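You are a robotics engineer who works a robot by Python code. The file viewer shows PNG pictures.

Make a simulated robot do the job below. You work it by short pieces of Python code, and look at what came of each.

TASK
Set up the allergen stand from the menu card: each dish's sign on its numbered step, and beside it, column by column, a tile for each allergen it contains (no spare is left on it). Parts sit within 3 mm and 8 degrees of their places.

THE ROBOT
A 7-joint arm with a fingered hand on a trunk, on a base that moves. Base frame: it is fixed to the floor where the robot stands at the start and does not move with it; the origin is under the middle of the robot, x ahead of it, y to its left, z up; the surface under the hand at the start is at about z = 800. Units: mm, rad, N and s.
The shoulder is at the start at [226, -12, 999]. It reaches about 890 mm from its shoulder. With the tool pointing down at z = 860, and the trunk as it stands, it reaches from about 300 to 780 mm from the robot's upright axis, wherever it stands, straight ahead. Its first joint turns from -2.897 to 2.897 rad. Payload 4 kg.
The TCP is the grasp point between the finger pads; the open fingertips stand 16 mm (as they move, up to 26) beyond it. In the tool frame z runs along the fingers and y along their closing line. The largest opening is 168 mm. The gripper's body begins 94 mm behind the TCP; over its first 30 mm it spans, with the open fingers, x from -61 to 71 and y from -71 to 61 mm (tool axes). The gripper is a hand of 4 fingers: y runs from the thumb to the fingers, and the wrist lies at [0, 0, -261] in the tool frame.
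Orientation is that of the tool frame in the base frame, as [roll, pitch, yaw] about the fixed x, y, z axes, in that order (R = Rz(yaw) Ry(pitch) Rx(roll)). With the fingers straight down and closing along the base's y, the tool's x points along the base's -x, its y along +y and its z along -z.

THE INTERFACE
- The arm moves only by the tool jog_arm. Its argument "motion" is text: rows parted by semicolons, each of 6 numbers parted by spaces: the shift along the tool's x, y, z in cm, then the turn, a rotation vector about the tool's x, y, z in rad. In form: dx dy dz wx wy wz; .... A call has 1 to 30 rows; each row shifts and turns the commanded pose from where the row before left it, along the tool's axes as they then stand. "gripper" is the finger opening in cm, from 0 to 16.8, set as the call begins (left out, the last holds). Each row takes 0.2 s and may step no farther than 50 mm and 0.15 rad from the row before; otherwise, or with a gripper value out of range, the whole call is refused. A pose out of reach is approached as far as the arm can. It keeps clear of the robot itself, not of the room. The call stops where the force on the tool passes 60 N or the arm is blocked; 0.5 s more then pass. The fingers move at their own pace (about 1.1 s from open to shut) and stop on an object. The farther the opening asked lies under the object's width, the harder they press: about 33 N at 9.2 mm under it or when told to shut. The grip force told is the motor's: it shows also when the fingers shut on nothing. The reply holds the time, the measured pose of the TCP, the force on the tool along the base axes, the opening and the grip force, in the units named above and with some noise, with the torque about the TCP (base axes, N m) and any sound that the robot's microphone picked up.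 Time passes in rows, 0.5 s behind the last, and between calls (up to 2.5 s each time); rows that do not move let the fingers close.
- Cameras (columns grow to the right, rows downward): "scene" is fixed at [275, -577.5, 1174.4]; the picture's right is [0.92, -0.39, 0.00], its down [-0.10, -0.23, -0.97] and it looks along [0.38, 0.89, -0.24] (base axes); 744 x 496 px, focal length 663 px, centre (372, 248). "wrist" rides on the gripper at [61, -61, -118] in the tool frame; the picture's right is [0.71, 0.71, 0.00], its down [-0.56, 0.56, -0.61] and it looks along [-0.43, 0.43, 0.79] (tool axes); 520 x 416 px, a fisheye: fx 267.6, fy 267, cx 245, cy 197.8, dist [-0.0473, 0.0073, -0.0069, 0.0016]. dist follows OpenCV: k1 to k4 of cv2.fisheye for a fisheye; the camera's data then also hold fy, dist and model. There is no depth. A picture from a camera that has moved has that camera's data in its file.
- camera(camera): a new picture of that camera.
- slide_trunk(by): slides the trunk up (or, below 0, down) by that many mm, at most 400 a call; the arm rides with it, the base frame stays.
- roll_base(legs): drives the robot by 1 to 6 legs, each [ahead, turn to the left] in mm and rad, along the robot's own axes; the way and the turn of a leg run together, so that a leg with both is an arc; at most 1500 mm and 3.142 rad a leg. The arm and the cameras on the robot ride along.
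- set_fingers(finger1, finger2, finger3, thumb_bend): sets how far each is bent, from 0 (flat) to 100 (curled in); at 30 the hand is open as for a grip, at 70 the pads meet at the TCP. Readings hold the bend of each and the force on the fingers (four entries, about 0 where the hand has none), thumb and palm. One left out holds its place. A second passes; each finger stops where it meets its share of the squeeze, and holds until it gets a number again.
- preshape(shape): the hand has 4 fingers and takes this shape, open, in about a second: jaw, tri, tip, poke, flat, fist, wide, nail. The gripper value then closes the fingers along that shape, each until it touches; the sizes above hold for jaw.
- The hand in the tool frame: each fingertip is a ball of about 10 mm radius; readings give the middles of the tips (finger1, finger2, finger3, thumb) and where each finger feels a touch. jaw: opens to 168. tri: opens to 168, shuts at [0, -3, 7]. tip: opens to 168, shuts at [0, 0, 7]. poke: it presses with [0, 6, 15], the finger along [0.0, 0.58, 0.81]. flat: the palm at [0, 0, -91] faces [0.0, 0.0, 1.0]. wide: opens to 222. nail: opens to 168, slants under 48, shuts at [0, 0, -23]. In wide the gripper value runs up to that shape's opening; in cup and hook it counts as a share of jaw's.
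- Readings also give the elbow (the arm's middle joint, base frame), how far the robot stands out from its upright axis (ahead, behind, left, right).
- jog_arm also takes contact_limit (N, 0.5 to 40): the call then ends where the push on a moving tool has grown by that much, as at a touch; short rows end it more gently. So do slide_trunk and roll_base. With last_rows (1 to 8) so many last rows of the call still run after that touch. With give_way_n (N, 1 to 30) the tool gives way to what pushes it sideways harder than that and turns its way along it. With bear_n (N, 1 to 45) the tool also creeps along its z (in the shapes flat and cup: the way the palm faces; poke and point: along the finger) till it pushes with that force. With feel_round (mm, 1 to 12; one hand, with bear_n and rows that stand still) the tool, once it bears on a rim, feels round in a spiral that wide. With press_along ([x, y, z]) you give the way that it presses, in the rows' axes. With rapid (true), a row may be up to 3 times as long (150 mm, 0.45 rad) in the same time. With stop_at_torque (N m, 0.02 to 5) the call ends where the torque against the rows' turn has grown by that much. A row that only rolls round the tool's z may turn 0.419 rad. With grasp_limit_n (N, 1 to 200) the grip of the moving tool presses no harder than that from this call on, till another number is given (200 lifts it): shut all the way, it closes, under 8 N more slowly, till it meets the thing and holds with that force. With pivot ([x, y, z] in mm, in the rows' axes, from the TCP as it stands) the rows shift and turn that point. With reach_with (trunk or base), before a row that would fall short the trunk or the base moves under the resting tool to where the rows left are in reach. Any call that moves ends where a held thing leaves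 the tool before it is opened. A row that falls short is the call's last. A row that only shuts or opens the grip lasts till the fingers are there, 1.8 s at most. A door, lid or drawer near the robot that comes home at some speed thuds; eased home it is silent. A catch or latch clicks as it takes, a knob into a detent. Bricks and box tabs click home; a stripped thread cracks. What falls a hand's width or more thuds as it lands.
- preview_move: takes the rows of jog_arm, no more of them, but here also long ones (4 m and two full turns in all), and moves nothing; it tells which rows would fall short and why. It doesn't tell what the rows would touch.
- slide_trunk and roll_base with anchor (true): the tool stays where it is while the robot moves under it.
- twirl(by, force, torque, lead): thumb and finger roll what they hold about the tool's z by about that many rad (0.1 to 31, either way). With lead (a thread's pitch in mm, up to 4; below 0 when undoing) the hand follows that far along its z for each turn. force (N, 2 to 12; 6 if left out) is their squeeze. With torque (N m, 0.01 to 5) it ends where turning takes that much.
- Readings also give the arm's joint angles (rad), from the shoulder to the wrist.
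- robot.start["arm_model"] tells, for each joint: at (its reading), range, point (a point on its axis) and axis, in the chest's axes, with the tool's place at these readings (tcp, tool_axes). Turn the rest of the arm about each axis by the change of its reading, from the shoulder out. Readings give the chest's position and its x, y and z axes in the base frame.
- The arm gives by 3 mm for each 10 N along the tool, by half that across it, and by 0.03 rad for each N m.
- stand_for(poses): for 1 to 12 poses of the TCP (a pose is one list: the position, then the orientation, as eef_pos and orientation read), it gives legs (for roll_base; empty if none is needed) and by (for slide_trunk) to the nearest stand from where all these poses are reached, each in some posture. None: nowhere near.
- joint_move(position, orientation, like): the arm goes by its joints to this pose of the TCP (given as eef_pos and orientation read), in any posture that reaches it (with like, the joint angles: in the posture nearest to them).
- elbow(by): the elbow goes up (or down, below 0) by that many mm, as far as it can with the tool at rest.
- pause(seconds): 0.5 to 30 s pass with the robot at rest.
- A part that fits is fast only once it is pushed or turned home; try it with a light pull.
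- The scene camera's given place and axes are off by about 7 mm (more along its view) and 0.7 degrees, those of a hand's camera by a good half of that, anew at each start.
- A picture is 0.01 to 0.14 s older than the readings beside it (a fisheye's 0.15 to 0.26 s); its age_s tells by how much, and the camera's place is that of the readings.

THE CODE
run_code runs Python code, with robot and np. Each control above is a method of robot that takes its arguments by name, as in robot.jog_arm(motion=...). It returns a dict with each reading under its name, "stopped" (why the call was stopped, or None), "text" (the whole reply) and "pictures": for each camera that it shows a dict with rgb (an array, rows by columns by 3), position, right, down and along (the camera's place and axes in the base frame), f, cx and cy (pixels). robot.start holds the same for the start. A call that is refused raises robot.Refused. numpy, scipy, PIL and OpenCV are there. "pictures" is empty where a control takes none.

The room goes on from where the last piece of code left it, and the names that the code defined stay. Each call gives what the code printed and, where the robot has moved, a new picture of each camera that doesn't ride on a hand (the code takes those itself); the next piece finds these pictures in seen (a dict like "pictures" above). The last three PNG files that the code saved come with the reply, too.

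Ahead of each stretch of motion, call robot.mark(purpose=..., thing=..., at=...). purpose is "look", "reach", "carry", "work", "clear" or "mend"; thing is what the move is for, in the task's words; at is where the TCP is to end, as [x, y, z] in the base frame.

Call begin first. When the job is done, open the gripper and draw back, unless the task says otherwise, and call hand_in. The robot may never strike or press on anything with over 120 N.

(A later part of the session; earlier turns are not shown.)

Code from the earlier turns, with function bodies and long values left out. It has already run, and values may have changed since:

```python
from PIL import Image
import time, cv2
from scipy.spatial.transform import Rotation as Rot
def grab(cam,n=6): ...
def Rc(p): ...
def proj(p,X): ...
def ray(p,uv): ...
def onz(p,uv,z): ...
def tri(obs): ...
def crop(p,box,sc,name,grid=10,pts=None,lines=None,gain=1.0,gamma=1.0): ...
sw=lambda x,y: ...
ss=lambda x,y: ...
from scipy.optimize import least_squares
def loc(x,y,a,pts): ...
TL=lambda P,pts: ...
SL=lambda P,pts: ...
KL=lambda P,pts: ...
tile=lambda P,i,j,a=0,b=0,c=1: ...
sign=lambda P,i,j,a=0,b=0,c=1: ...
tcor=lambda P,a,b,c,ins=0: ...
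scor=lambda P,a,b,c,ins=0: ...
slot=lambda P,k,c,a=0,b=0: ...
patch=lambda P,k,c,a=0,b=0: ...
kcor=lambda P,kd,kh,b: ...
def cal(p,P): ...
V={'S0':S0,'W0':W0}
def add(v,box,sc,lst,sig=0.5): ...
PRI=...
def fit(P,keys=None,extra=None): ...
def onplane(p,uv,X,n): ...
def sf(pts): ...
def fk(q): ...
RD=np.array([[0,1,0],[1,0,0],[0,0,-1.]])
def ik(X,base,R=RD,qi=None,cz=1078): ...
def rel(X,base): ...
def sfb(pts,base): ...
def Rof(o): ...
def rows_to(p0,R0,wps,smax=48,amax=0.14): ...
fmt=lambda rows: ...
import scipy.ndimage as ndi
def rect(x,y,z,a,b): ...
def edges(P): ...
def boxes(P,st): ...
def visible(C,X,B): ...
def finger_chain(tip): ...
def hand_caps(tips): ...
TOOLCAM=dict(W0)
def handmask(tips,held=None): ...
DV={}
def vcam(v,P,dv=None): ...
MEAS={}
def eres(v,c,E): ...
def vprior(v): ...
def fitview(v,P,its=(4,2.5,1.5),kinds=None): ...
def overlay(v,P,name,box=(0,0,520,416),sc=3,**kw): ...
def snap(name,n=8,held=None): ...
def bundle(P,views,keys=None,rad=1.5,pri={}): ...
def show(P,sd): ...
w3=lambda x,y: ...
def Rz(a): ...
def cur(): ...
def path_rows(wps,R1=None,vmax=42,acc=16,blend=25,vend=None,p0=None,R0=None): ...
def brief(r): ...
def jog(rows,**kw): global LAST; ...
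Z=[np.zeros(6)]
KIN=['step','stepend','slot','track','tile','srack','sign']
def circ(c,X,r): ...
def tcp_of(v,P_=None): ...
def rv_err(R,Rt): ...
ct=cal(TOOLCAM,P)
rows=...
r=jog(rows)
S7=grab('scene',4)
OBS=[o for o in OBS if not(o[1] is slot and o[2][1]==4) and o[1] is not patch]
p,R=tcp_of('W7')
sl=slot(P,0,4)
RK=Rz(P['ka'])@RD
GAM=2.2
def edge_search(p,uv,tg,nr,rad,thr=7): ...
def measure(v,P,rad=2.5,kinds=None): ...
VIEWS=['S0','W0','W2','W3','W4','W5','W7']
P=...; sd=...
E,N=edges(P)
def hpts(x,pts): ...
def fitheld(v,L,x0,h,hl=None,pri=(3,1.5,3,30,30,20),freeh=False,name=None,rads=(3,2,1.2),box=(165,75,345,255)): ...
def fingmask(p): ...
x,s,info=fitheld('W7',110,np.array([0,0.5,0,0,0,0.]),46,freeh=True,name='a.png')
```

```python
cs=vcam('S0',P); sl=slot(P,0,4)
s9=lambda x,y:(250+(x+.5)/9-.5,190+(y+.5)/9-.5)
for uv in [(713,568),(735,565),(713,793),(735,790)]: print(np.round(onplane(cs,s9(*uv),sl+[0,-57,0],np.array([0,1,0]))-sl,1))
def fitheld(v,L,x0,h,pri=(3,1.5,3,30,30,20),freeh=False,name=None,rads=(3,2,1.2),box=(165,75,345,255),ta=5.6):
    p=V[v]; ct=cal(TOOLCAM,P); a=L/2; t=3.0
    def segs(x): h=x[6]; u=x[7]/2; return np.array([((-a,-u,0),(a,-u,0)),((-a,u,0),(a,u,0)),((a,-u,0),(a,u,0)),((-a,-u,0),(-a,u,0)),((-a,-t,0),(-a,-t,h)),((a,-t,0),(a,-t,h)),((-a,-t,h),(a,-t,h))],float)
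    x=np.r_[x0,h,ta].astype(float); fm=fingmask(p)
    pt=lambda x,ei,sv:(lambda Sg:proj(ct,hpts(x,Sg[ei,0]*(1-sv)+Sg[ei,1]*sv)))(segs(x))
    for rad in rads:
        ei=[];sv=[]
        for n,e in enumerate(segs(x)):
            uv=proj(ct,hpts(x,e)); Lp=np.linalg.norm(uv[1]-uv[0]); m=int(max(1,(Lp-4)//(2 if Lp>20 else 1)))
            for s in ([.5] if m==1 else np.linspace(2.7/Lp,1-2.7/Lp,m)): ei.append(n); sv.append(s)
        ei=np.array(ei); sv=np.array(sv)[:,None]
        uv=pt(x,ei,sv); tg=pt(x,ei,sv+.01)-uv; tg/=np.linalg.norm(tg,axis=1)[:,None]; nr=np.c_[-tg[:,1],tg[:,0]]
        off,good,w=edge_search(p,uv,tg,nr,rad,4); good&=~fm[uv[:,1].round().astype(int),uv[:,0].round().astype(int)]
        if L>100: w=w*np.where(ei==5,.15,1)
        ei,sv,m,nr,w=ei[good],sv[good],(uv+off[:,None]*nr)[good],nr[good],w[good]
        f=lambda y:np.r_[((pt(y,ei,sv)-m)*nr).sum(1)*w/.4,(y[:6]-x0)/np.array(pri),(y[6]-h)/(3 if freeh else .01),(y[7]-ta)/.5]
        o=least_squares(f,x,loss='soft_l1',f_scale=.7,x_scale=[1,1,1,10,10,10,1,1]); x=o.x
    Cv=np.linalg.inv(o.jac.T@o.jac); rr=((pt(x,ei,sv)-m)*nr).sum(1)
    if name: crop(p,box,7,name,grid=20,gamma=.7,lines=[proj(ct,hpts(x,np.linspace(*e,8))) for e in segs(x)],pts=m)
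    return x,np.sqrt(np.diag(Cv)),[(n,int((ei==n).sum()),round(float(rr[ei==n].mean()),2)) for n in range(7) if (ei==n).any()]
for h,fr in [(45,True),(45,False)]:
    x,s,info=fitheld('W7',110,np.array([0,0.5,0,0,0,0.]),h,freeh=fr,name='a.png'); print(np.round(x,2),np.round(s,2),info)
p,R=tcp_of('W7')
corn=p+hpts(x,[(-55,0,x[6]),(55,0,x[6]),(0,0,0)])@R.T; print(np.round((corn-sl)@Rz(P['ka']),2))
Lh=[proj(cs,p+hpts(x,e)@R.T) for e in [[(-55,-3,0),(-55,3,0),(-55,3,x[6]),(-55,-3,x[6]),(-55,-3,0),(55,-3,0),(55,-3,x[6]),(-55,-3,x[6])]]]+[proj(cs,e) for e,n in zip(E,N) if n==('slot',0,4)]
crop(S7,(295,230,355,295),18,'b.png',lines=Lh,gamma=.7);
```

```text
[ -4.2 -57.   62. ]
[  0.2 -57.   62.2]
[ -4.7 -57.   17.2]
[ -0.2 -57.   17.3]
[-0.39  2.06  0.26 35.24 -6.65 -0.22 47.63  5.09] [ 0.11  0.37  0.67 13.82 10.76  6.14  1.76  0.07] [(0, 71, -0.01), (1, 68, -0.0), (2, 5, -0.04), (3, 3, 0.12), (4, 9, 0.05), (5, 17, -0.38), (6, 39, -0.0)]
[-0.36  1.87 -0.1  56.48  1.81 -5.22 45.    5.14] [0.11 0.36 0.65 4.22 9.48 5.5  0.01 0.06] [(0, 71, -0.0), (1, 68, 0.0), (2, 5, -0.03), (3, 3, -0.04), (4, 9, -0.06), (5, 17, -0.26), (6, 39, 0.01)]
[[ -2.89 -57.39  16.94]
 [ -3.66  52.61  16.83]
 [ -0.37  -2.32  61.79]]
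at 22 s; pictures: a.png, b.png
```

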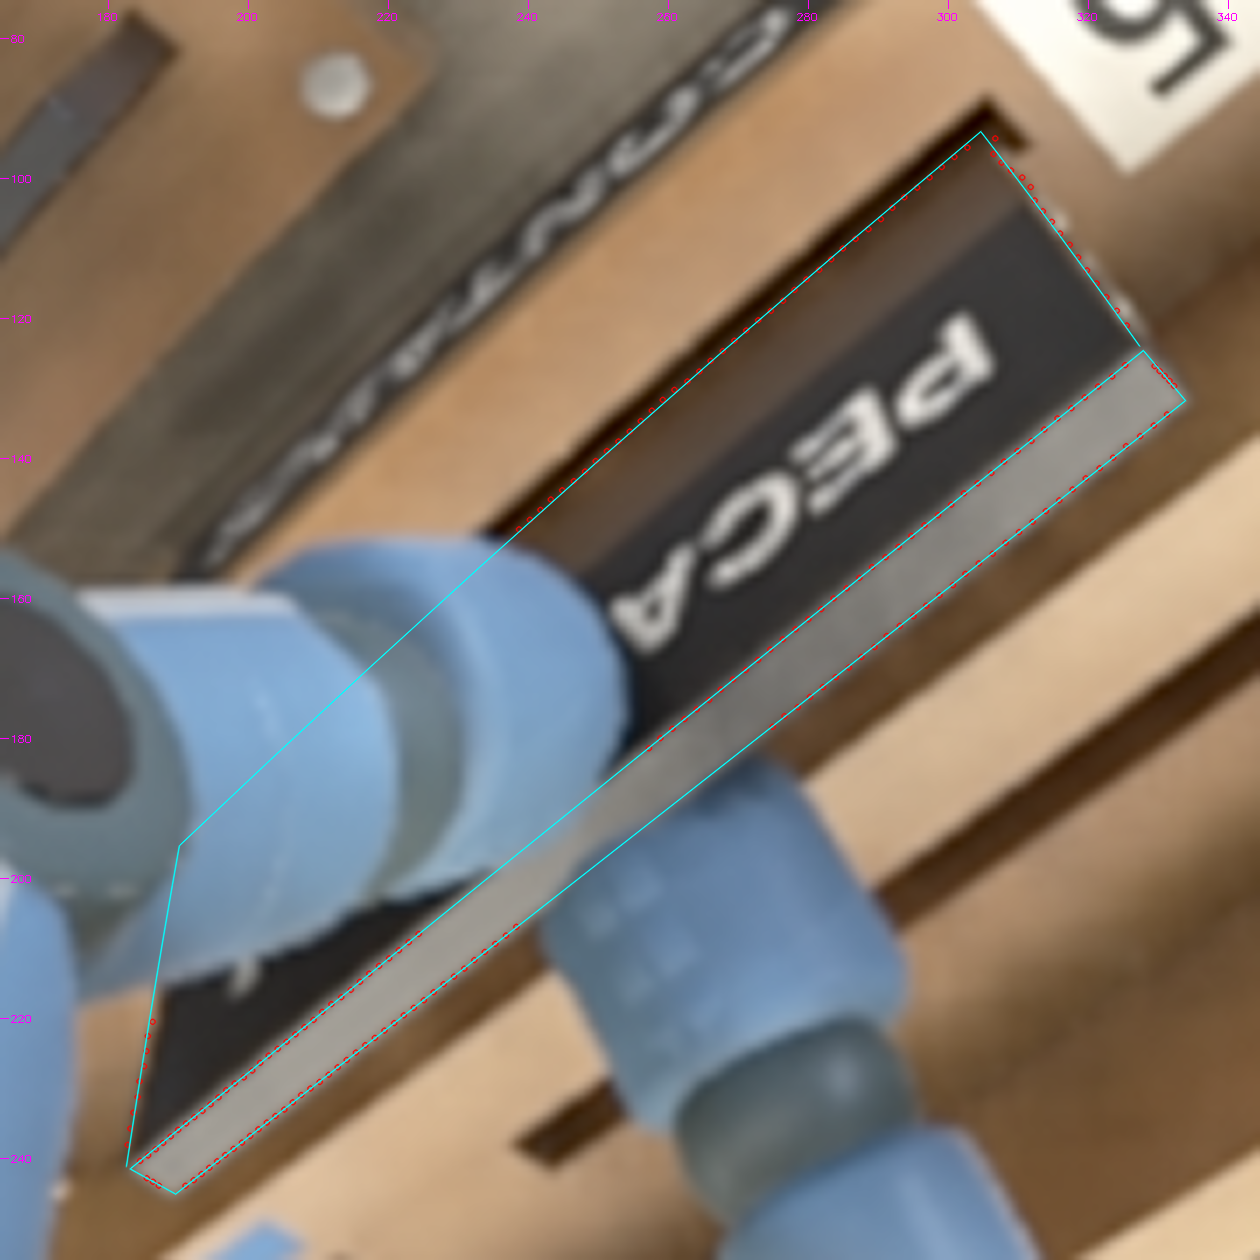

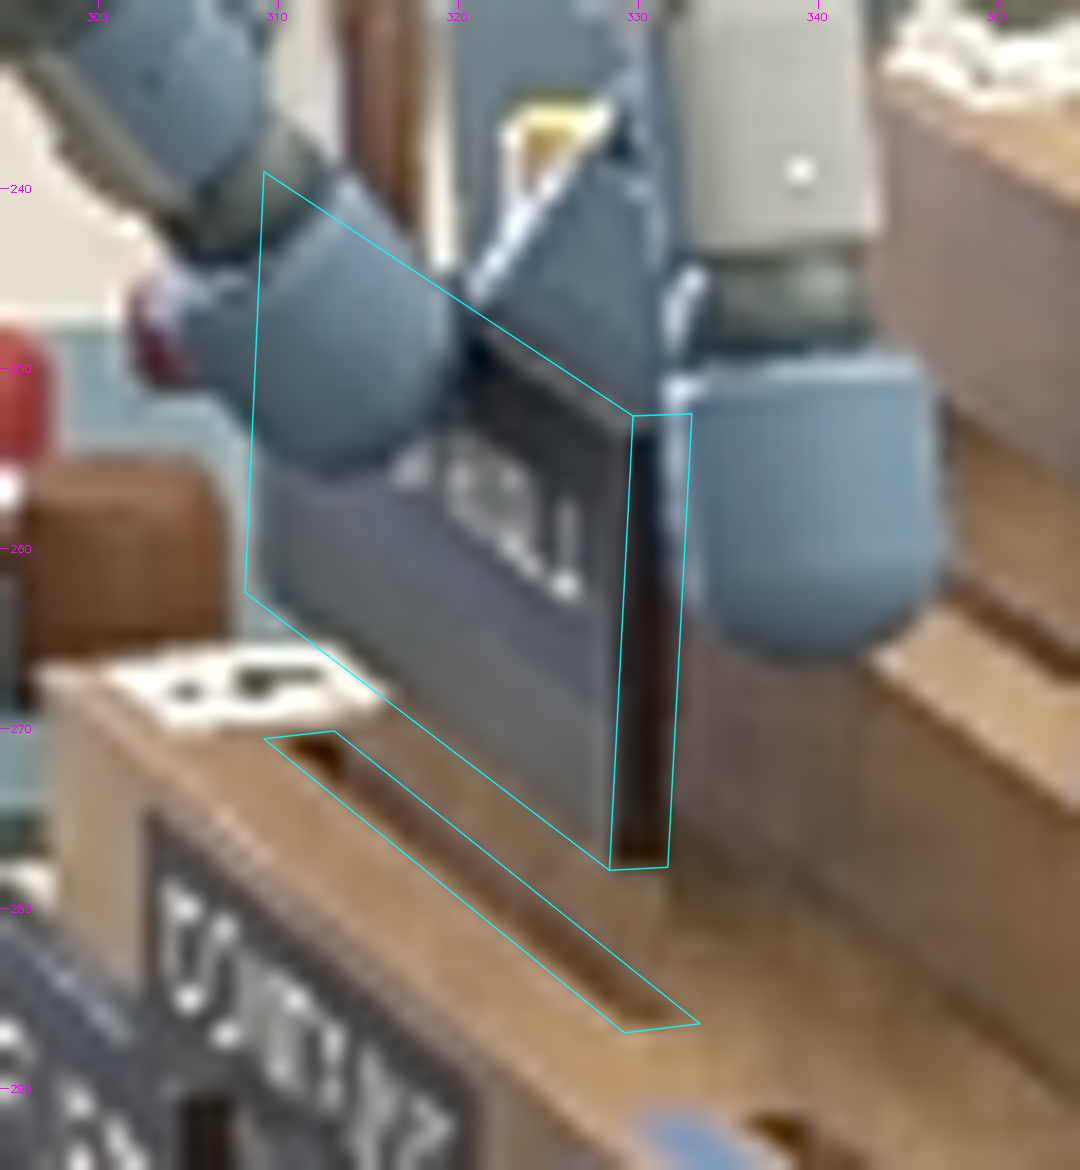

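```python
TH=5.0; HH=45.0
def fitheld(v,L,x0,h=45,pri=(3,1.5,3,30,30,20),freeh=False,name=None,rads=(3,2,1.2),box=(165,75,345,255),ta=5.1,xi=None):
    p=V[v]; ct=cal(TOOLCAM,P); a=L/2; t=TH/2
    def segs(x): h=x[6]; u=x[7]/2; return np.array([((-a,-u,0),(a,-u,0)),((-a,u,0),(a,u,0)),((a,-u,0),(a,u,0)),((-a,-u,0),(-a,u,0)),((-a,-t,0),(-a,-t,h)),((a,-t,0),(a,-t,h)),((-a,-t,h),(a,-t,h))],float)
    x=np.r_[x0 if xi is None else xi[:6],h,ta].astype(float); fm=fingmask(p)
    pt=lambda x,ei,sv:(lambda Sg:proj(ct,hpts(x,Sg[ei,0]*(1-sv)+Sg[ei,1]*sv)))(segs(x))
    for rad in rads:
        ei=[];sv=[]
        for n,e in enumerate(segs(x)):
            uv=proj(ct,hpts(x,e)); Lp=np.linalg.norm(uv[1]-uv[0]); m=int(max(1,(Lp-4)//(2 if Lp>20 else 1)))
            for s in ([.5] if m==1 else np.linspace(2.7/Lp,1-2.7/Lp,m)): ei.append(n); sv.append(s)
        ei=np.array(ei); sv=np.array(sv)[:,None]
        uv=pt(x,ei,sv); tg=pt(x,ei,sv+.01)-uv; tg/=np.linalg.norm(tg,axis=1)[:,None]; nr=np.c_[-tg[:,1],tg[:,0]]
        off,good,w=edge_search(p,uv,tg,nr,rad,4); good&=~fm[uv[:,1].round().astype(int),uv[:,0].round().astype(int)]
        if L>100: w=w*np.where(ei==5,.15,1)
        ei,sv,m,nr,w=ei[good],sv[good],(uv+off[:,None]*nr)[good],nr[good],w[good]
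        f=lambda y:np.r_[((pt(y,ei,sv)-m)*nr).sum(1)*w/.4,(y[:6]-x0)/np.array(pri),(y[6]-h)/(3 if freeh else .01),(y[7]-ta)/.5]
        o=least_squares(f,x,loss='soft_l1',f_scale=.7,x_scale=[1,1,1,10,10,10,1,1]); x=o.x
    Cv=np.linalg.inv(o.jac.T@o.jac); rr=((pt(x,ei,sv)-m)*nr).sum(1)
    if name: crop(p,box,7,name,grid=20,gamma=.7,lines=[proj(ct,hpts(x,np.linspace(*e,8))) for e in segs(x)],pts=m)
    return x,np.sqrt(np.diag(Cv)),[(n,int((ei==n).sum()),round(float(rr[ei==n].mean()),2)) for n in range(7) if (ei==n).any()]
def foot(v,x,L,k,c):
    p,R=tcp_of(v); corn=p+hpts(x,[(-L/2,0,x[6]),(L/2,0,x[6]),(0,0,0)])@R.T; return (corn-slot(P,k,c))@Rz(P['ka'])
def goal(x,k,c,dz,dxy=(0,0),lean=0):
    Rg=Rz(P['ka'])@Rot.from_euler('y',lean).as_matrix()@RD@Rot.from_rotvec(x[3:6]/1000).as_matrix().T
    return slot(P,k,c)+Rz(P['ka'])@[dxy[0],dxy[1],dz]-Rg@hpts(x,[(0,0,x[6])])[0],Rg
x,s,info=fitheld('W7',110,np.array([0,1,0,20,0,0.])); print(np.round(x,2),info); print(np.round(foot('W7',x,110,0,4),2))
XH=x
g,Rg=goal(x,0,4,3.0,(-0.4,0)); p,R=tcp_of('W7'); print(g-p,rv_err(Rg,R))
r=jog(path_rows([g],Rg,p0=p,R0=R,vmax=7,acc=6)+Z)
snap('W8',held=110); print(fitview('W8',P))
x,s,info=fitheld('W8',110,np.array([0,1,0,20,0,0.]),xi=XH,rads=(1.5,1.2)); print(np.round(x,2),info); print(np.round(foot('W8',x,110,0,4),2),np.round(foot('W8',XH,110,0,4),2))
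def viewfoot(v,x,L,k,c,name,box=(225,70,345,190),sc=10):
    E,N=edges(P); cv=vcam(v,P); ct=cal(TOOLCAM,P); a=L/2
    Ls=[proj(cv,np.linspace(*e,8)) for e,n in zip(E,N) if n==('slot',k,c)]+[proj(ct,hpts(x,np.linspace((-a,-TH/2,x[6]),(a,-TH/2,x[6]),8)))]
    A=crop(V[v],box,sc,name,grid=20,gamma=.6); B=crop(V[v],box,sc,name,grid=20,gamma=.6,lines=Ls); Image.fromarray(np.hstack([A,B])).save(name)
viewfoot('W8',XH,110,0,4,'a.png',box=(240,75,335,170),sc=8)
S=grab('scene',4); crop(S,(290,230,360,300),16,'b.png',gamma=.7);
```

```text
[-3.800e-01  1.960e+00  6.000e-02  6.951e+01 -5.000e+00 -1.050e+00
  4.500e+01  5.190e+00] [(0, 71, -0.01), (1, 68, -0.01), (2, 5, -0.04), (3, 3, 0.22), (4, 9, 0.2), (5, 17, -0.34), (6, 38, -0.0)]
[[ -3.6  -57.71  17.2 ]
 [ -3.95  52.29  16.33]
 [ -0.28  -2.34  61.63]]
[ -0.12542269   2.34549034 -13.77742945] [  8.4 -77.6  -2.8]
t 23.7 pos [643.9, 508.2, 882.9] ori [3.07, -0.011, 1.576] F [0.6, 0.1, -1.4] T [-0.02, 0.0, -0.03] w 2.0 gf 17.9 ff [0.1, 17.3, 0.0, 0.0, 17.4, 0.0] stop None
(array([-0.22, -0.68, -1.16, -1.42,  1.23, -1.75]), 244, np.float64(0.22))
[ -0.29   1.47  -0.87  78.48  10.21 -10.2   45.     5.19] [(0, 71, -0.0), (1, 68, -0.01), (2, 5, -0.01), (3, 3, 0.16), (4, 9, 0.2), (5, 17, -0.04), (6, 38, -0.04)]
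[[  1.07 -55.04   0.4 ]
 [ -0.28  54.93   2.69]
 [  0.69  -0.99  46.54]] [[  1.5  -55.8    0.32]
 [  1.2   54.2    0.97]
 [  1.24  -1.07  45.65]]
at 24 s; pictures: scene, a.png, b.png
```

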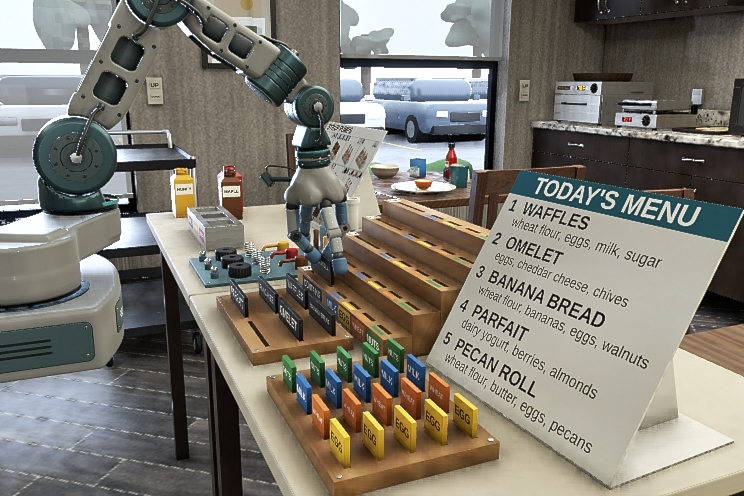

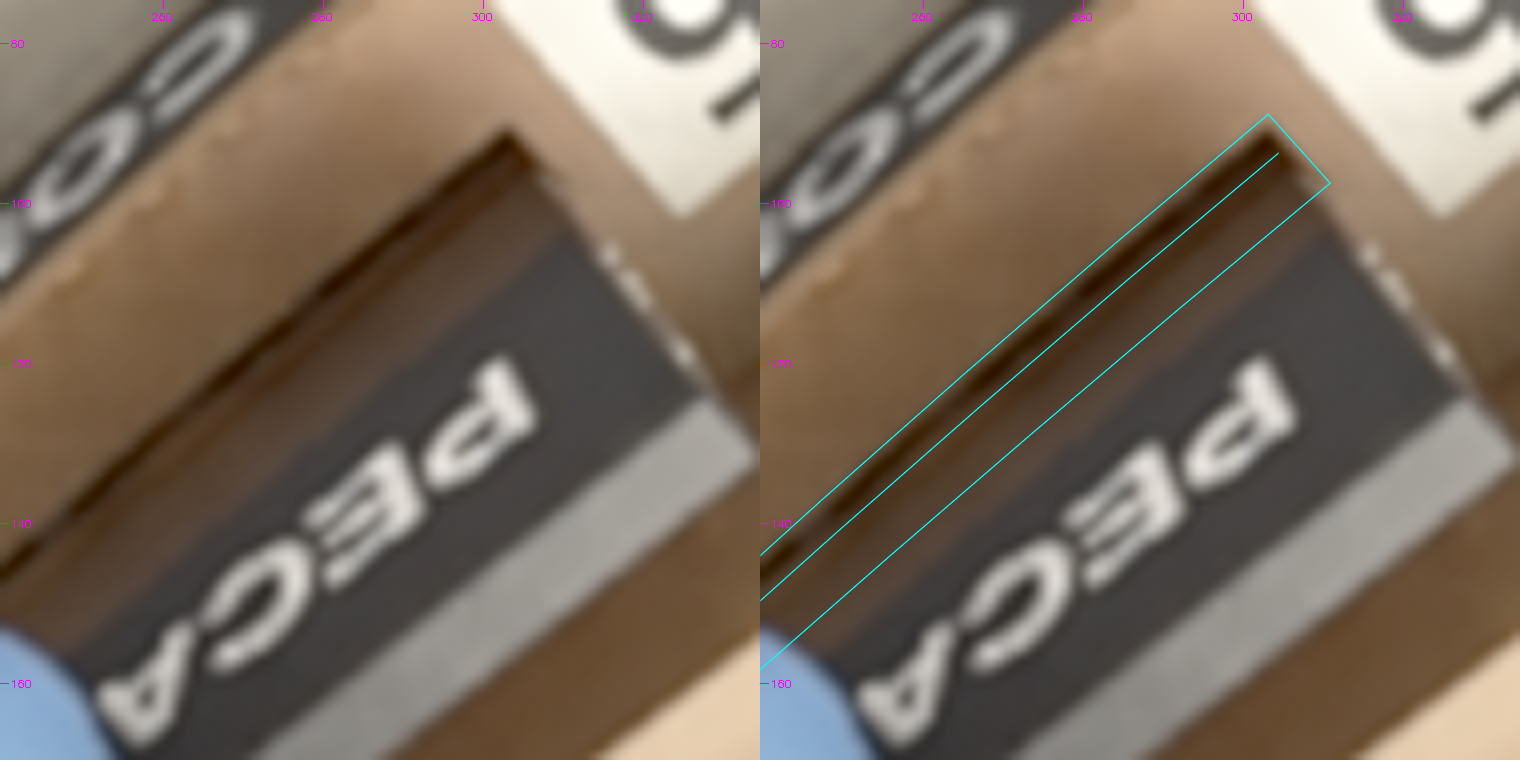

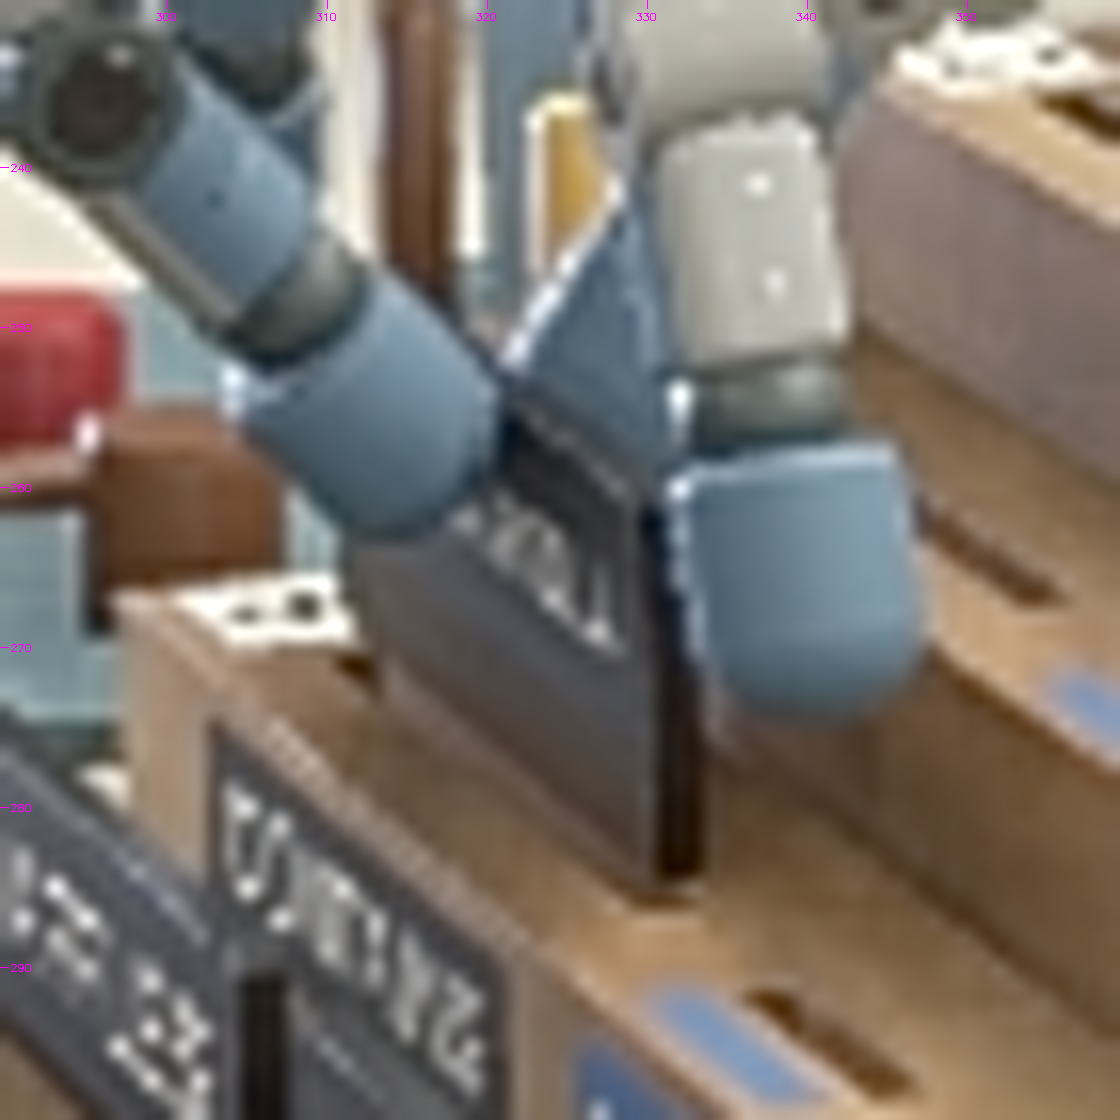

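```python
S8=S
def profile(p,uv,nr,R_=6):
    ts=np.arange(-R_,R_+.01,.25); G=uv[:,None]+ts[None,:,None]*nr[:,None]
    return ts,np.stack([ndi.map_coordinates(p['rgb'][...,k],[G[...,1],G[...,0]],order=3) for k in range(3)],-1).mean(0)
def lineprof(v,A,B,cam=None):
    c=cam or vcam(v,P); X=np.linspace(A,B,40); uv=proj(c,X); tg=np.gradient(uv,axis=0); tg/=np.linalg.norm(tg,axis=1)[:,None]; nr=np.c_[-tg[:,1],tg[:,0]]
    return profile(V[v],uv,nr,9)
import matplotlib; matplotlib.use('Agg'); import matplotlib.pyplot as plt
fig,ax=plt.subplots(3,4,figsize=(16,11)); ct=cal(TOOLCAM,P)
cases=[('W7',slot(P,1,4,0,.1),slot(P,1,4,0,.85),None),('W7',hpts(XH,[(20,0,0)])[0],hpts(XH,[(48,0,0)])[0],ct),('W7',hpts(XH,[(15,-2.5,45)])[0],hpts(XH,[(48,-2.5,45)])[0],ct),('W8',hpts(XH,[(15,-2.5,45)])[0],hpts(XH,[(48,-2.5,45)])[0],ct)]
for i,(v,A,B,cm) in enumerate(cases):
    ts,pr=lineprof(v,A,B,cm); ax[0,i].plot(ts,pr); ax[0,i].grid()
    for a,gm in ((1,1),(2,2.2)):
        y=((pr/255)**gm).mean(1); ax[a,i].plot(ts,np.gradient(y)); ax[a,i].grid()
plt.tight_layout(); plt.savefig('a.png',dpi=85); plt.close()
overlay('W8',P,'b.png');
```

```text
Traceback (most recent call last):
  File "code24", line 9, in <module>
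    import matplotlib; matplotlib.use('Agg'); import matplotlib.pyplot as plt
    ^^^^^^^^^^^^^^^^^
ModuleNotFoundError: No module named 'matplotlib'
at 24 s; pictures: none, as the robot has not moved
```

```python
def plot(curves,w=380,h=280,title=''):
    im=np.full((h,w,3),255,np.uint8); xs=np.concatenate([c[0] for c in curves]); ys=np.concatenate([c[1] for c in curves]); x0,x1,y0,y1=xs.min(),xs.max(),min(ys.min(),0),ys.max()
    f=lambda x,y:(int((x-x0)/(x1-x0)*(w-20)+10),int(h-15-(y-y0)/(y1-y0+1e-12)*(h-30)))
    for x in np.arange(np.ceil(x0),x1): cv2.line(im,f(x,y0),f(x,y1),(200,200,200) if x else (120,120,120),1)
    cv2.line(im,f(x0,0),f(x1,0),(120,120,120),1)
    for c,col in zip(curves,[(220,0,0),(0,160,0),(0,0,220),(0,0,0)]): cv2.polylines(im,[np.array([f(a,b) for a,b in zip(*c)])],False,col,1,cv2.LINE_AA)
    cv2.putText(im,f'{title} max {y1:.3g}',(10,12),0,.45,(0,0,0),1); return im
ct=cal(TOOLCAM,P)
cases=[('W7',slot(P,1,4,0,.1),slot(P,1,4,0,.85),None),('W7',hpts(XH,[(20,0,0)])[0],hpts(XH,[(48,0,0)])[0],ct),('W7',hpts(XH,[(15,-2.5,45)])[0],hpts(XH,[(48,-2.5,45)])[0],ct),('W8',hpts(XH,[(15,-2.5,45)])[0],hpts(XH,[(48,-2.5,45)])[0],ct)]
cols=[]
for v,A,B,cm in cases:
    ts,pr=lineprof(v,A,B,cm)
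    cols.append(np.vstack([plot([(ts,pr[:,k]) for k in range(3)],title=v)]+[plot([(ts,np.gradient(((pr/255)**gm).mean(1)))],title=f'g{gm}') for gm in (1,1.6,2.2)]))
Image.fromarray(np.hstack(cols)).save('a.png')
overlay('W8',P,'b.png');
```

```text
code25:14: RuntimeWarning: invalid value encountered in power
  cols.append(np.vstack([plot([(ts,pr[:,k]) for k in range(3)],title=v)]+[plot([(ts,np.gradient(((pr/255)**gm).mean(1)))],title=f'g{gm}') for gm in (1,1.6,2.2)]))
Traceback (most recent call last):
  File "code25", line 14, in <module>
    cols.append(np.vstack([plot([(ts,pr[:,k]) for k in range(3)],title=v)]+[plot([(ts,np.gradient(((pr/255)**gm).mean(1)))],title=f'g{gm}') for gm in (1,1.6,2.2)]))
                                                                            ~~~~^^^^^^^^^^^^^^^^^^^^^^^^^^^^^^^^^^^^^^^^^^^^^^^^^^^^^^^^^^^
  File "code25", line 5, in plot
    for x in np.arange(np.ceil(x0),x1): cv2.line(im,f(x,y0),f(x,y1),(200,200,200) if x else (120,120,120),1)
                                                    ~^^^^^^
  File "code25", line 4, in <lambda>
    f=lambda x,y:(int((x-x0)/(x1-x0)*(w-20)+10),int(h-15-(y-y0)/(y1-y0+1e-12)*(h-30)))
                                                ~~~^^^^^^^^^^^^^^^^^^^^^^^^^^^^^^^^^^
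ValueError: cannot convert float NaN to integer
at 24 s; pictures: none, as the robot has not moved
```

```python
cols=[]
for v,A,B,cm in cases:
    ts,pr=lineprof(v,A,B,cm); pr=np.clip(pr,0,255)
    cols.append(np.vstack([plot([(ts,pr[:,k]) for k in range(3)],title=v)]+[plot([(ts,np.gradient(((pr/255)**gm).mean(1)))],title=f'g{gm}') for gm in (1,1.6,2.2)]))
Image.fromarray(np.hstack(cols)).save('a.png')
overlay('W8',P,'b.png');
```

```text
at 24 s; pictures: a.png, b.png
```

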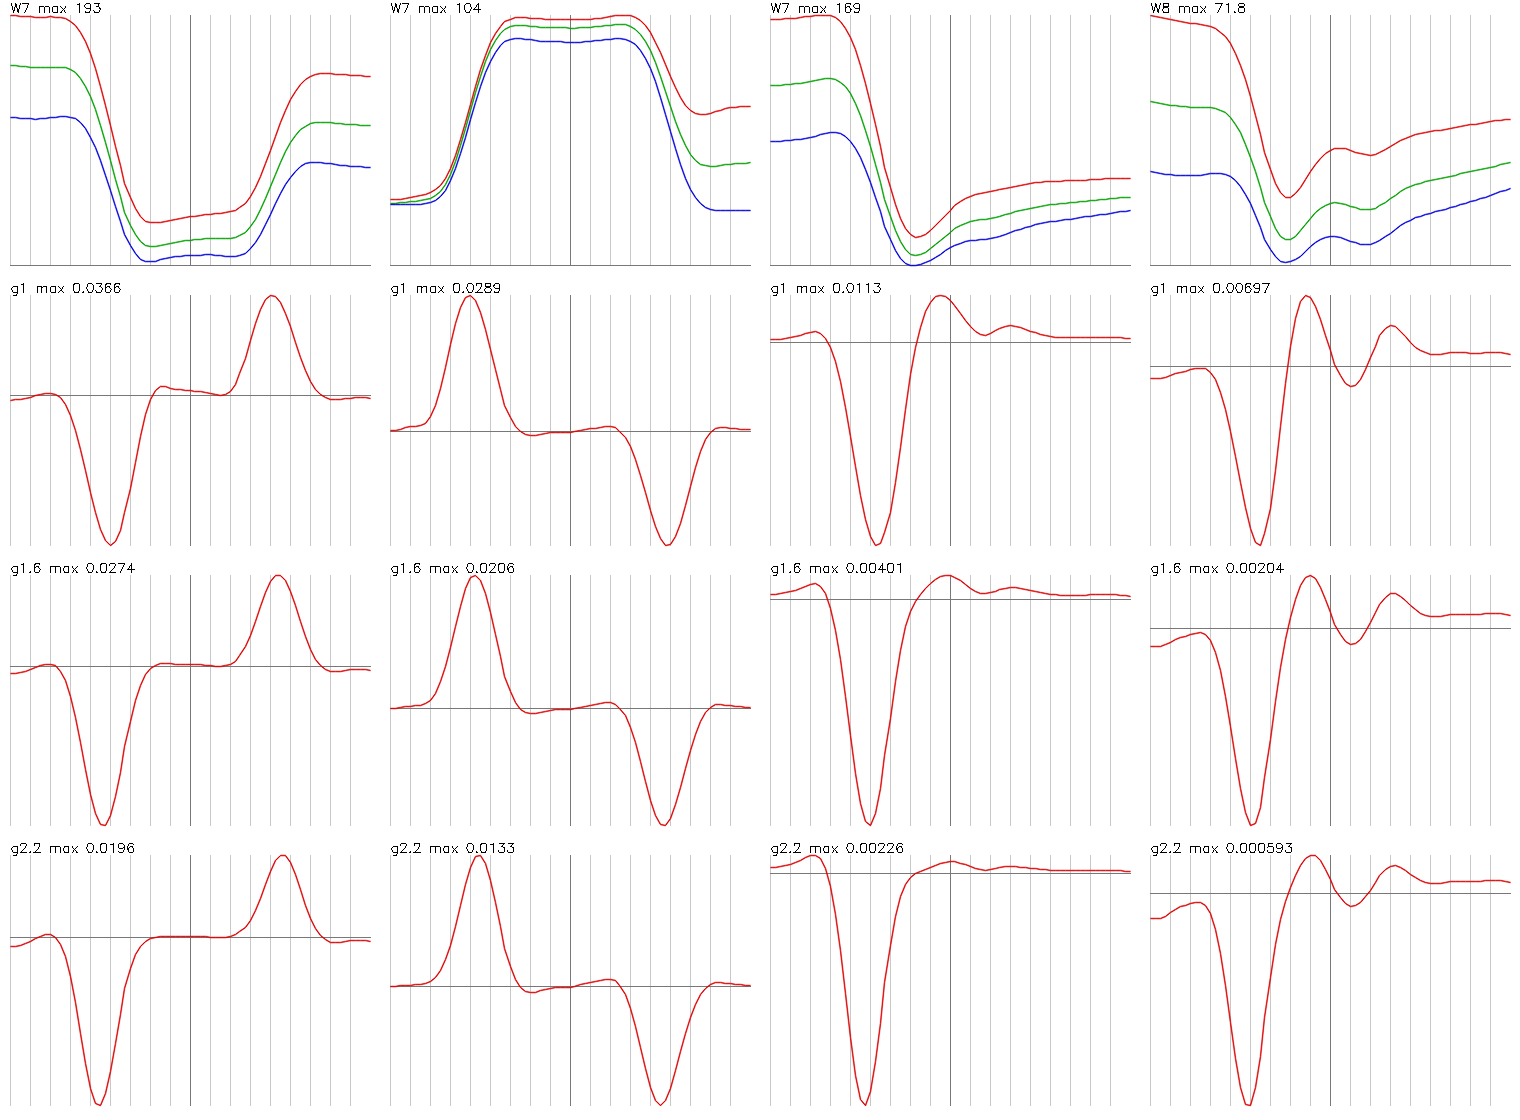

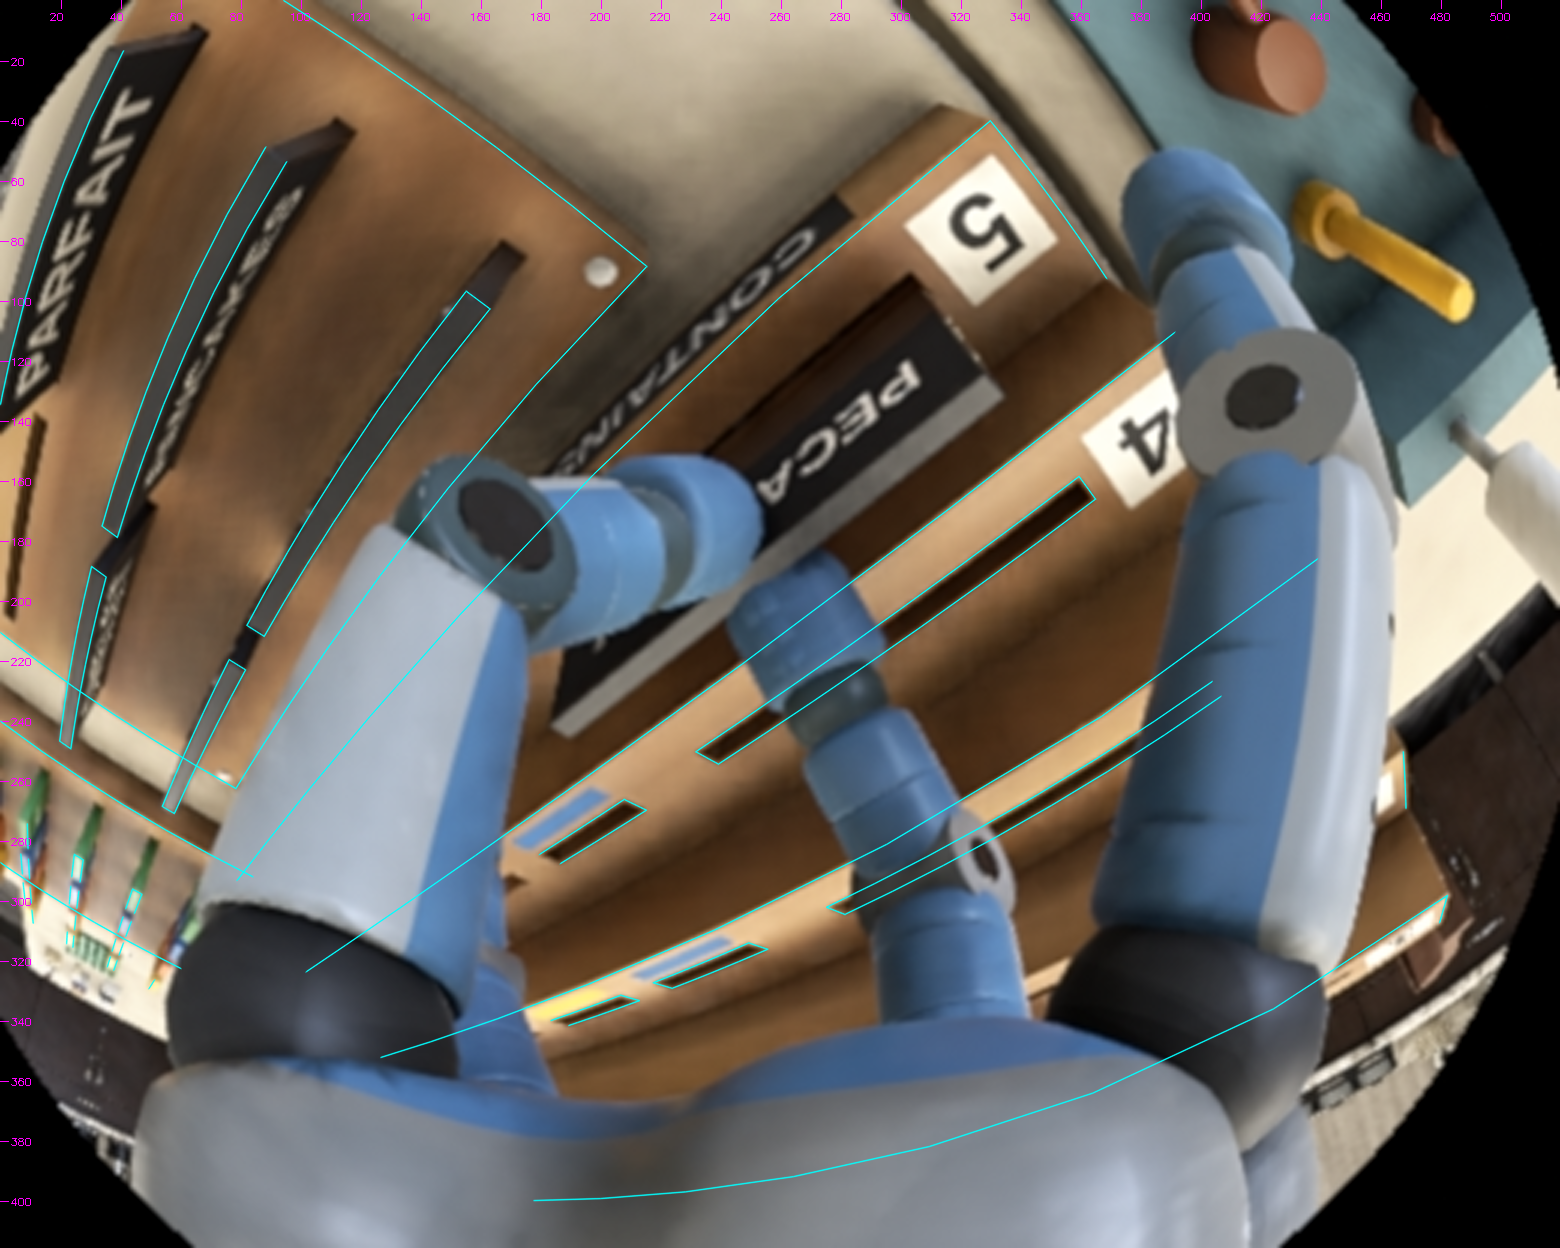

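```python
GAM=1.15
c7=vcam('W7',P); z0=slot(P,0,4)[2]
lab=onz(c7,[w3(991,157),w3(1055,240),w3(980,299),w3(912,224)],z0); print(np.round((lab-KL(P,[0,0,0]))@Rz(P['ka']),1))
ll=(lab-KL(P,[0,0,0]))@Rz(P['ka']); P.update(lx=ll[:,0].mean(),ly=ll[:,1].mean(),la=12.,lb=12.,pw=7.,pl=40.,dp=7.7,slw=6.8,sll=40.8,gl=110.8,ds=18.)
_edges=edges
def edges(P):
    E,N=_edges(P); K=[];Kn=[]
    for k in range(5): K+=rect(k*P['D']+P['lx'],P['ly'],P['H0']+k*P['H']+.1,P['la'],P['lb']); Kn+=[('label',k,0)]*4
    return np.r_[E,KL(P,np.reshape(K,(-1,3))).reshape(-1,2,3)],N+Kn
P['la']=np.ptp(ll[:,0])/2; P['lb']=np.ptp(ll[:,1])/2
KIN=['step','stepend','slot','track','tile','srack','sign','label']
_m2=measure
def measure(v,P,rad=2.5,kinds=None):
    n=_m2(v,P,rad,kinds or (KIN+(['patch'] if v not in('S0','W0','W2') else [])))
    return n
for k,m in dict(D=45,H=30,cp=58,px=36,py=58,spx=50).items(): PRI[k]=(m,.08)
VIEWS=['S0','W0','W2','W3','W4','W5','W7','W8']
for rad in (1.5,1.2,1.2): P,sd=bundle(P,VIEWS,rad=rad)
show(P,sd); E,N=edges(P); print({v:round(1.48*np.median(np.abs(eres(v,vcam(v,P),E))),2) for v in VIEWS}); print({v:np.round(DV[v],1) for v in DV})
for v in ['W7','W8']:
    x,s,info=fitheld(v,110,np.array([0,1,0,20,0,0.]),xi=XH,rads=(1.5,1.2),ta=5.5); print(np.round(x,2),np.round(s,2),info); print(np.round(foot(v,x,110,0,4),2)); print(np.round(tcp_of(v)[0]-V[v]['eef'],1))
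overlay('W8',P,'b.png',box=(160,30,400,340),sc=4.5);
```

```text
[[  5.5 398.5  33.9]
 [ 30.3 398.2  33.9]
 [ 30.2 374.7  33.9]
 [  6.1 374.1  33.9]]
zt=802.28±2.2, tx=548.64±1.2, ty=48.03±1.0, ta=0.0049±0.0025, th=19.18±0.4, TLx=91.80±0.2, TLy=125.01±0.2, ins=6.91±0.2, px=36.00±0.1, py=57.98±0.1, t=5.87±0.2, w=40.02±0.3, e=33.04±0.2, sx=532.22±1.0, sy=387.56±0.9, sa=0.0053±0.0025, sh=19.11±0.4, SLx=75.01±0.1, SLy=134.82±0.2, spx=49.98±0.1, spy=127.73±0.5, st=5.84±0.1, sw=109.96±0.5, se=32.92±0.2, kx=628.53±1.1, ky=193.34±1.0, ka=0.0041±0.0024, D=45.01±0.1, H=30.02±0.1, H0=34.19±0.4, W=404.75±0.6, ds=18.07±0.1, slw=6.57±0.1, c0=36.01±0.4, cp=57.98±0.1, sll=40.46±0.4, g0=315.00±0.5, gl=111.06±0.6, dp=7.39±0.2, pw=6.36±0.3, pl=39.93±0.6, s0=4.33±2.5, s1=-6.31±2.2, s2=-18.32±1.5, s3=1.28±0.7, s4=6.32±2.3, s5=-3.84±1.0, w0=-0.32±0.9, w1=-2.29±1.5, w2=5.90±1.9, w3=-5.55±1.4, w4=0.27±1.9, w5=1.40±2.1, lx=18.16±0.1, ly=387.99±0.5, la=12.21±0.1, lb=12.19±0.1
{'S0': np.float64(0.14), 'W0': np.float64(0.22), 'W2': np.float64(0.15), 'W3': np.float64(0.12), 'W4': np.float64(0.24), 'W5': np.float64(0.27), 'W7': np.float64(0.19), 'W8': np.float64(0.23)}
{'W0': array([ 1.2,  0. , -0.7, -0.7,  3.1, -0.5]), 'W2': array([ 0.1,  0.2,  0.4,  0.5, -0.4, -1.6]), 'S0': array([ 0., -0.,  0., -0., -0., -0.]), 'W3': array([ 0.7,  0.2, -0.8,  0.6, -0.5,  0. ]), 'W4': array([-1.8, -0.2,  0.2, -2.6, -3.1,  0.9]), 'W5': array([ 0.4,  0.2, -0.3, -0.1, -0.1,  0.7]), 'W6': array([ 0.6,  0.5,  0.2, -5.8,  0.9,  0.3]), 'W7': array([ 0.6,  0.3,  1.6, -1.6,  0.5,  0.2]), 'W8': array([-0.1, -0.4, -1. , -0.4,  0.9, -0.6])}
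[-0.1   1.56 -0.44 74.39 -3.06 -1.81 45.    5.65] [0.1  0.36 0.65 4.3  9.78 5.8  0.01 0.07] [(0, 71, 0.01), (1, 67, -0.0), (2, 6, -0.01), (3, 4, -0.1), (4, 9, -0.17), (5, 17, 0.06), (6, 38, -0.01)]
[[ -4.14 -57.22  17.79]
 [ -4.64  52.78  17.19]
 [ -0.66  -1.96  62.34]]
[-0.9  1.   1.8]
[ 3.000e-02  1.080e+00 -1.380e+00  8.023e+01  1.062e+01 -1.010e+01
  4.500e+01  5.680e+00] [1.000e-01 3.900e-01 7.000e-01 4.960e+00 1.025e+01 6.110e+00 1.000e-02
 7.000e-02] [(0, 71, 0.01), (1, 67, -0.0), (2, 6, 0.01), (3, 4, -0.14), (4, 9, -0.17), (5, 18, 0.34), (6, 39, -0.0)]
[[  0.57 -54.65   1.04]
 [ -0.94  55.31   3.5 ]
 [  0.17  -0.67  47.26]]
[ 0.6 -0.5 -0.6]
at 24 s; pictures: b.png
```

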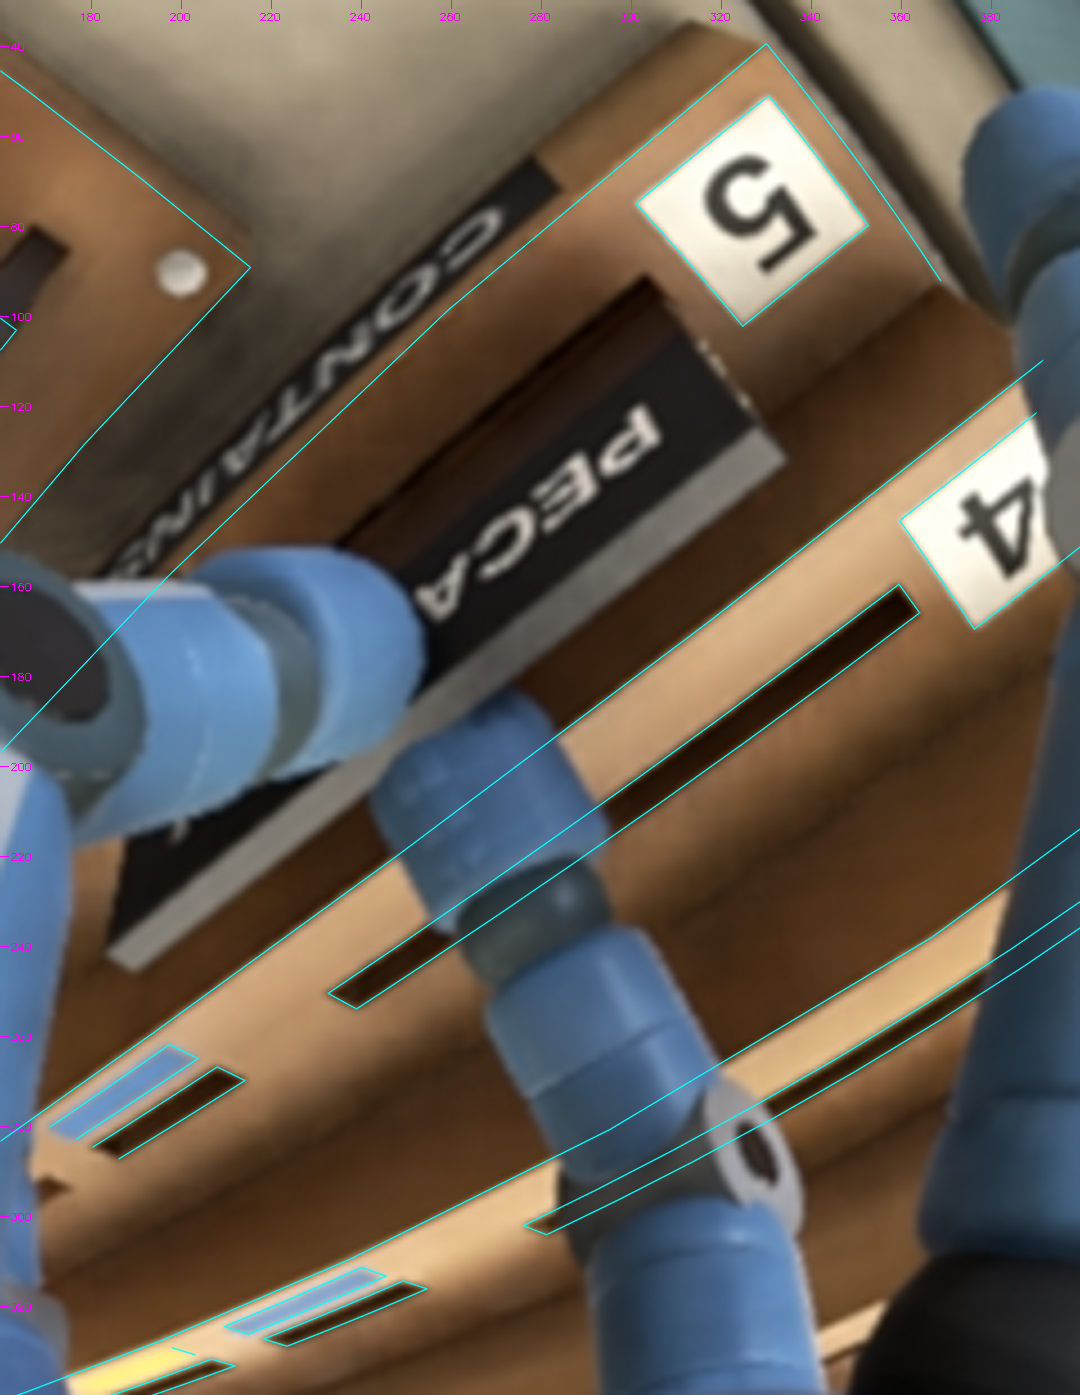

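```python
TH=5.72
def drows(ds,R=None):
    R=cur()[1] if R is None else R
    return [np.r_[R.T@np.array(d,float)/10,0,0,0] for d in ds]
r=jog(drows([(-1.0,-.2,0),(0,0,-1),(0,0,-2),(0,0,-3),(0,0,-3)])+Z,contact_limit=3); print(r['fingertips'],r.get('touch'),r.get('mean force'))
snap('W9',held=110); print(fitview('W9',P))
x,s,info=fitheld('W9',110,np.array([0,1,0,60,0,0.]),xi=XH,rads=(1.5,1.2),ta=5.6); print(np.round(x,2)); print(np.round(foot('W9',XH,110,0,4),2))
viewfoot('W9',XH,110,0,4,'a.png',box=(240,75,335,170),sc=8)
S=grab('scene',4); crop(S,(290,230,360,300),16,'b.png',gamma=.7);
```

```text
t 25.2 pos [644.0, 506.9, 880.3] ori [3.07, -0.01, 1.576] F [0.2, 0.0, 1.1] T [-0.03, -0.01, -0.01] w 2.4 gf 18.5 ff [0.0, 18.8, 0.0, 0.1, 18.9, 0.0] stop stopped in row 5: the force on the tool changed by as much as was asked; the commanded pose now lies on the row's line, as far along as the tool got
[[96.7, -0.3, 4.1], [0.1, 10.2, 6.4], [-96.9, -0.9, 5.3], [0.5, -8.9, 6.8]] [None, [0.0, 3.8, 6.4], None, [0.6, -3.6, 6.1]] None
(array([ 0.63, -1.68, -0.52, -0.11, -0.61,  0.17]), 319, np.float64(0.21))
[ 4.000e-02  1.500e+00 -7.900e-01  8.635e+01 -5.310e+00 -5.650e+00
  4.500e+01  5.760e+00]
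[[  1.14 -56.72  -1.7 ]
 [  0.73  53.28  -0.95]
 [  0.82  -2.03  43.68]]
at 25 s; pictures: scene, a.png, b.png
```

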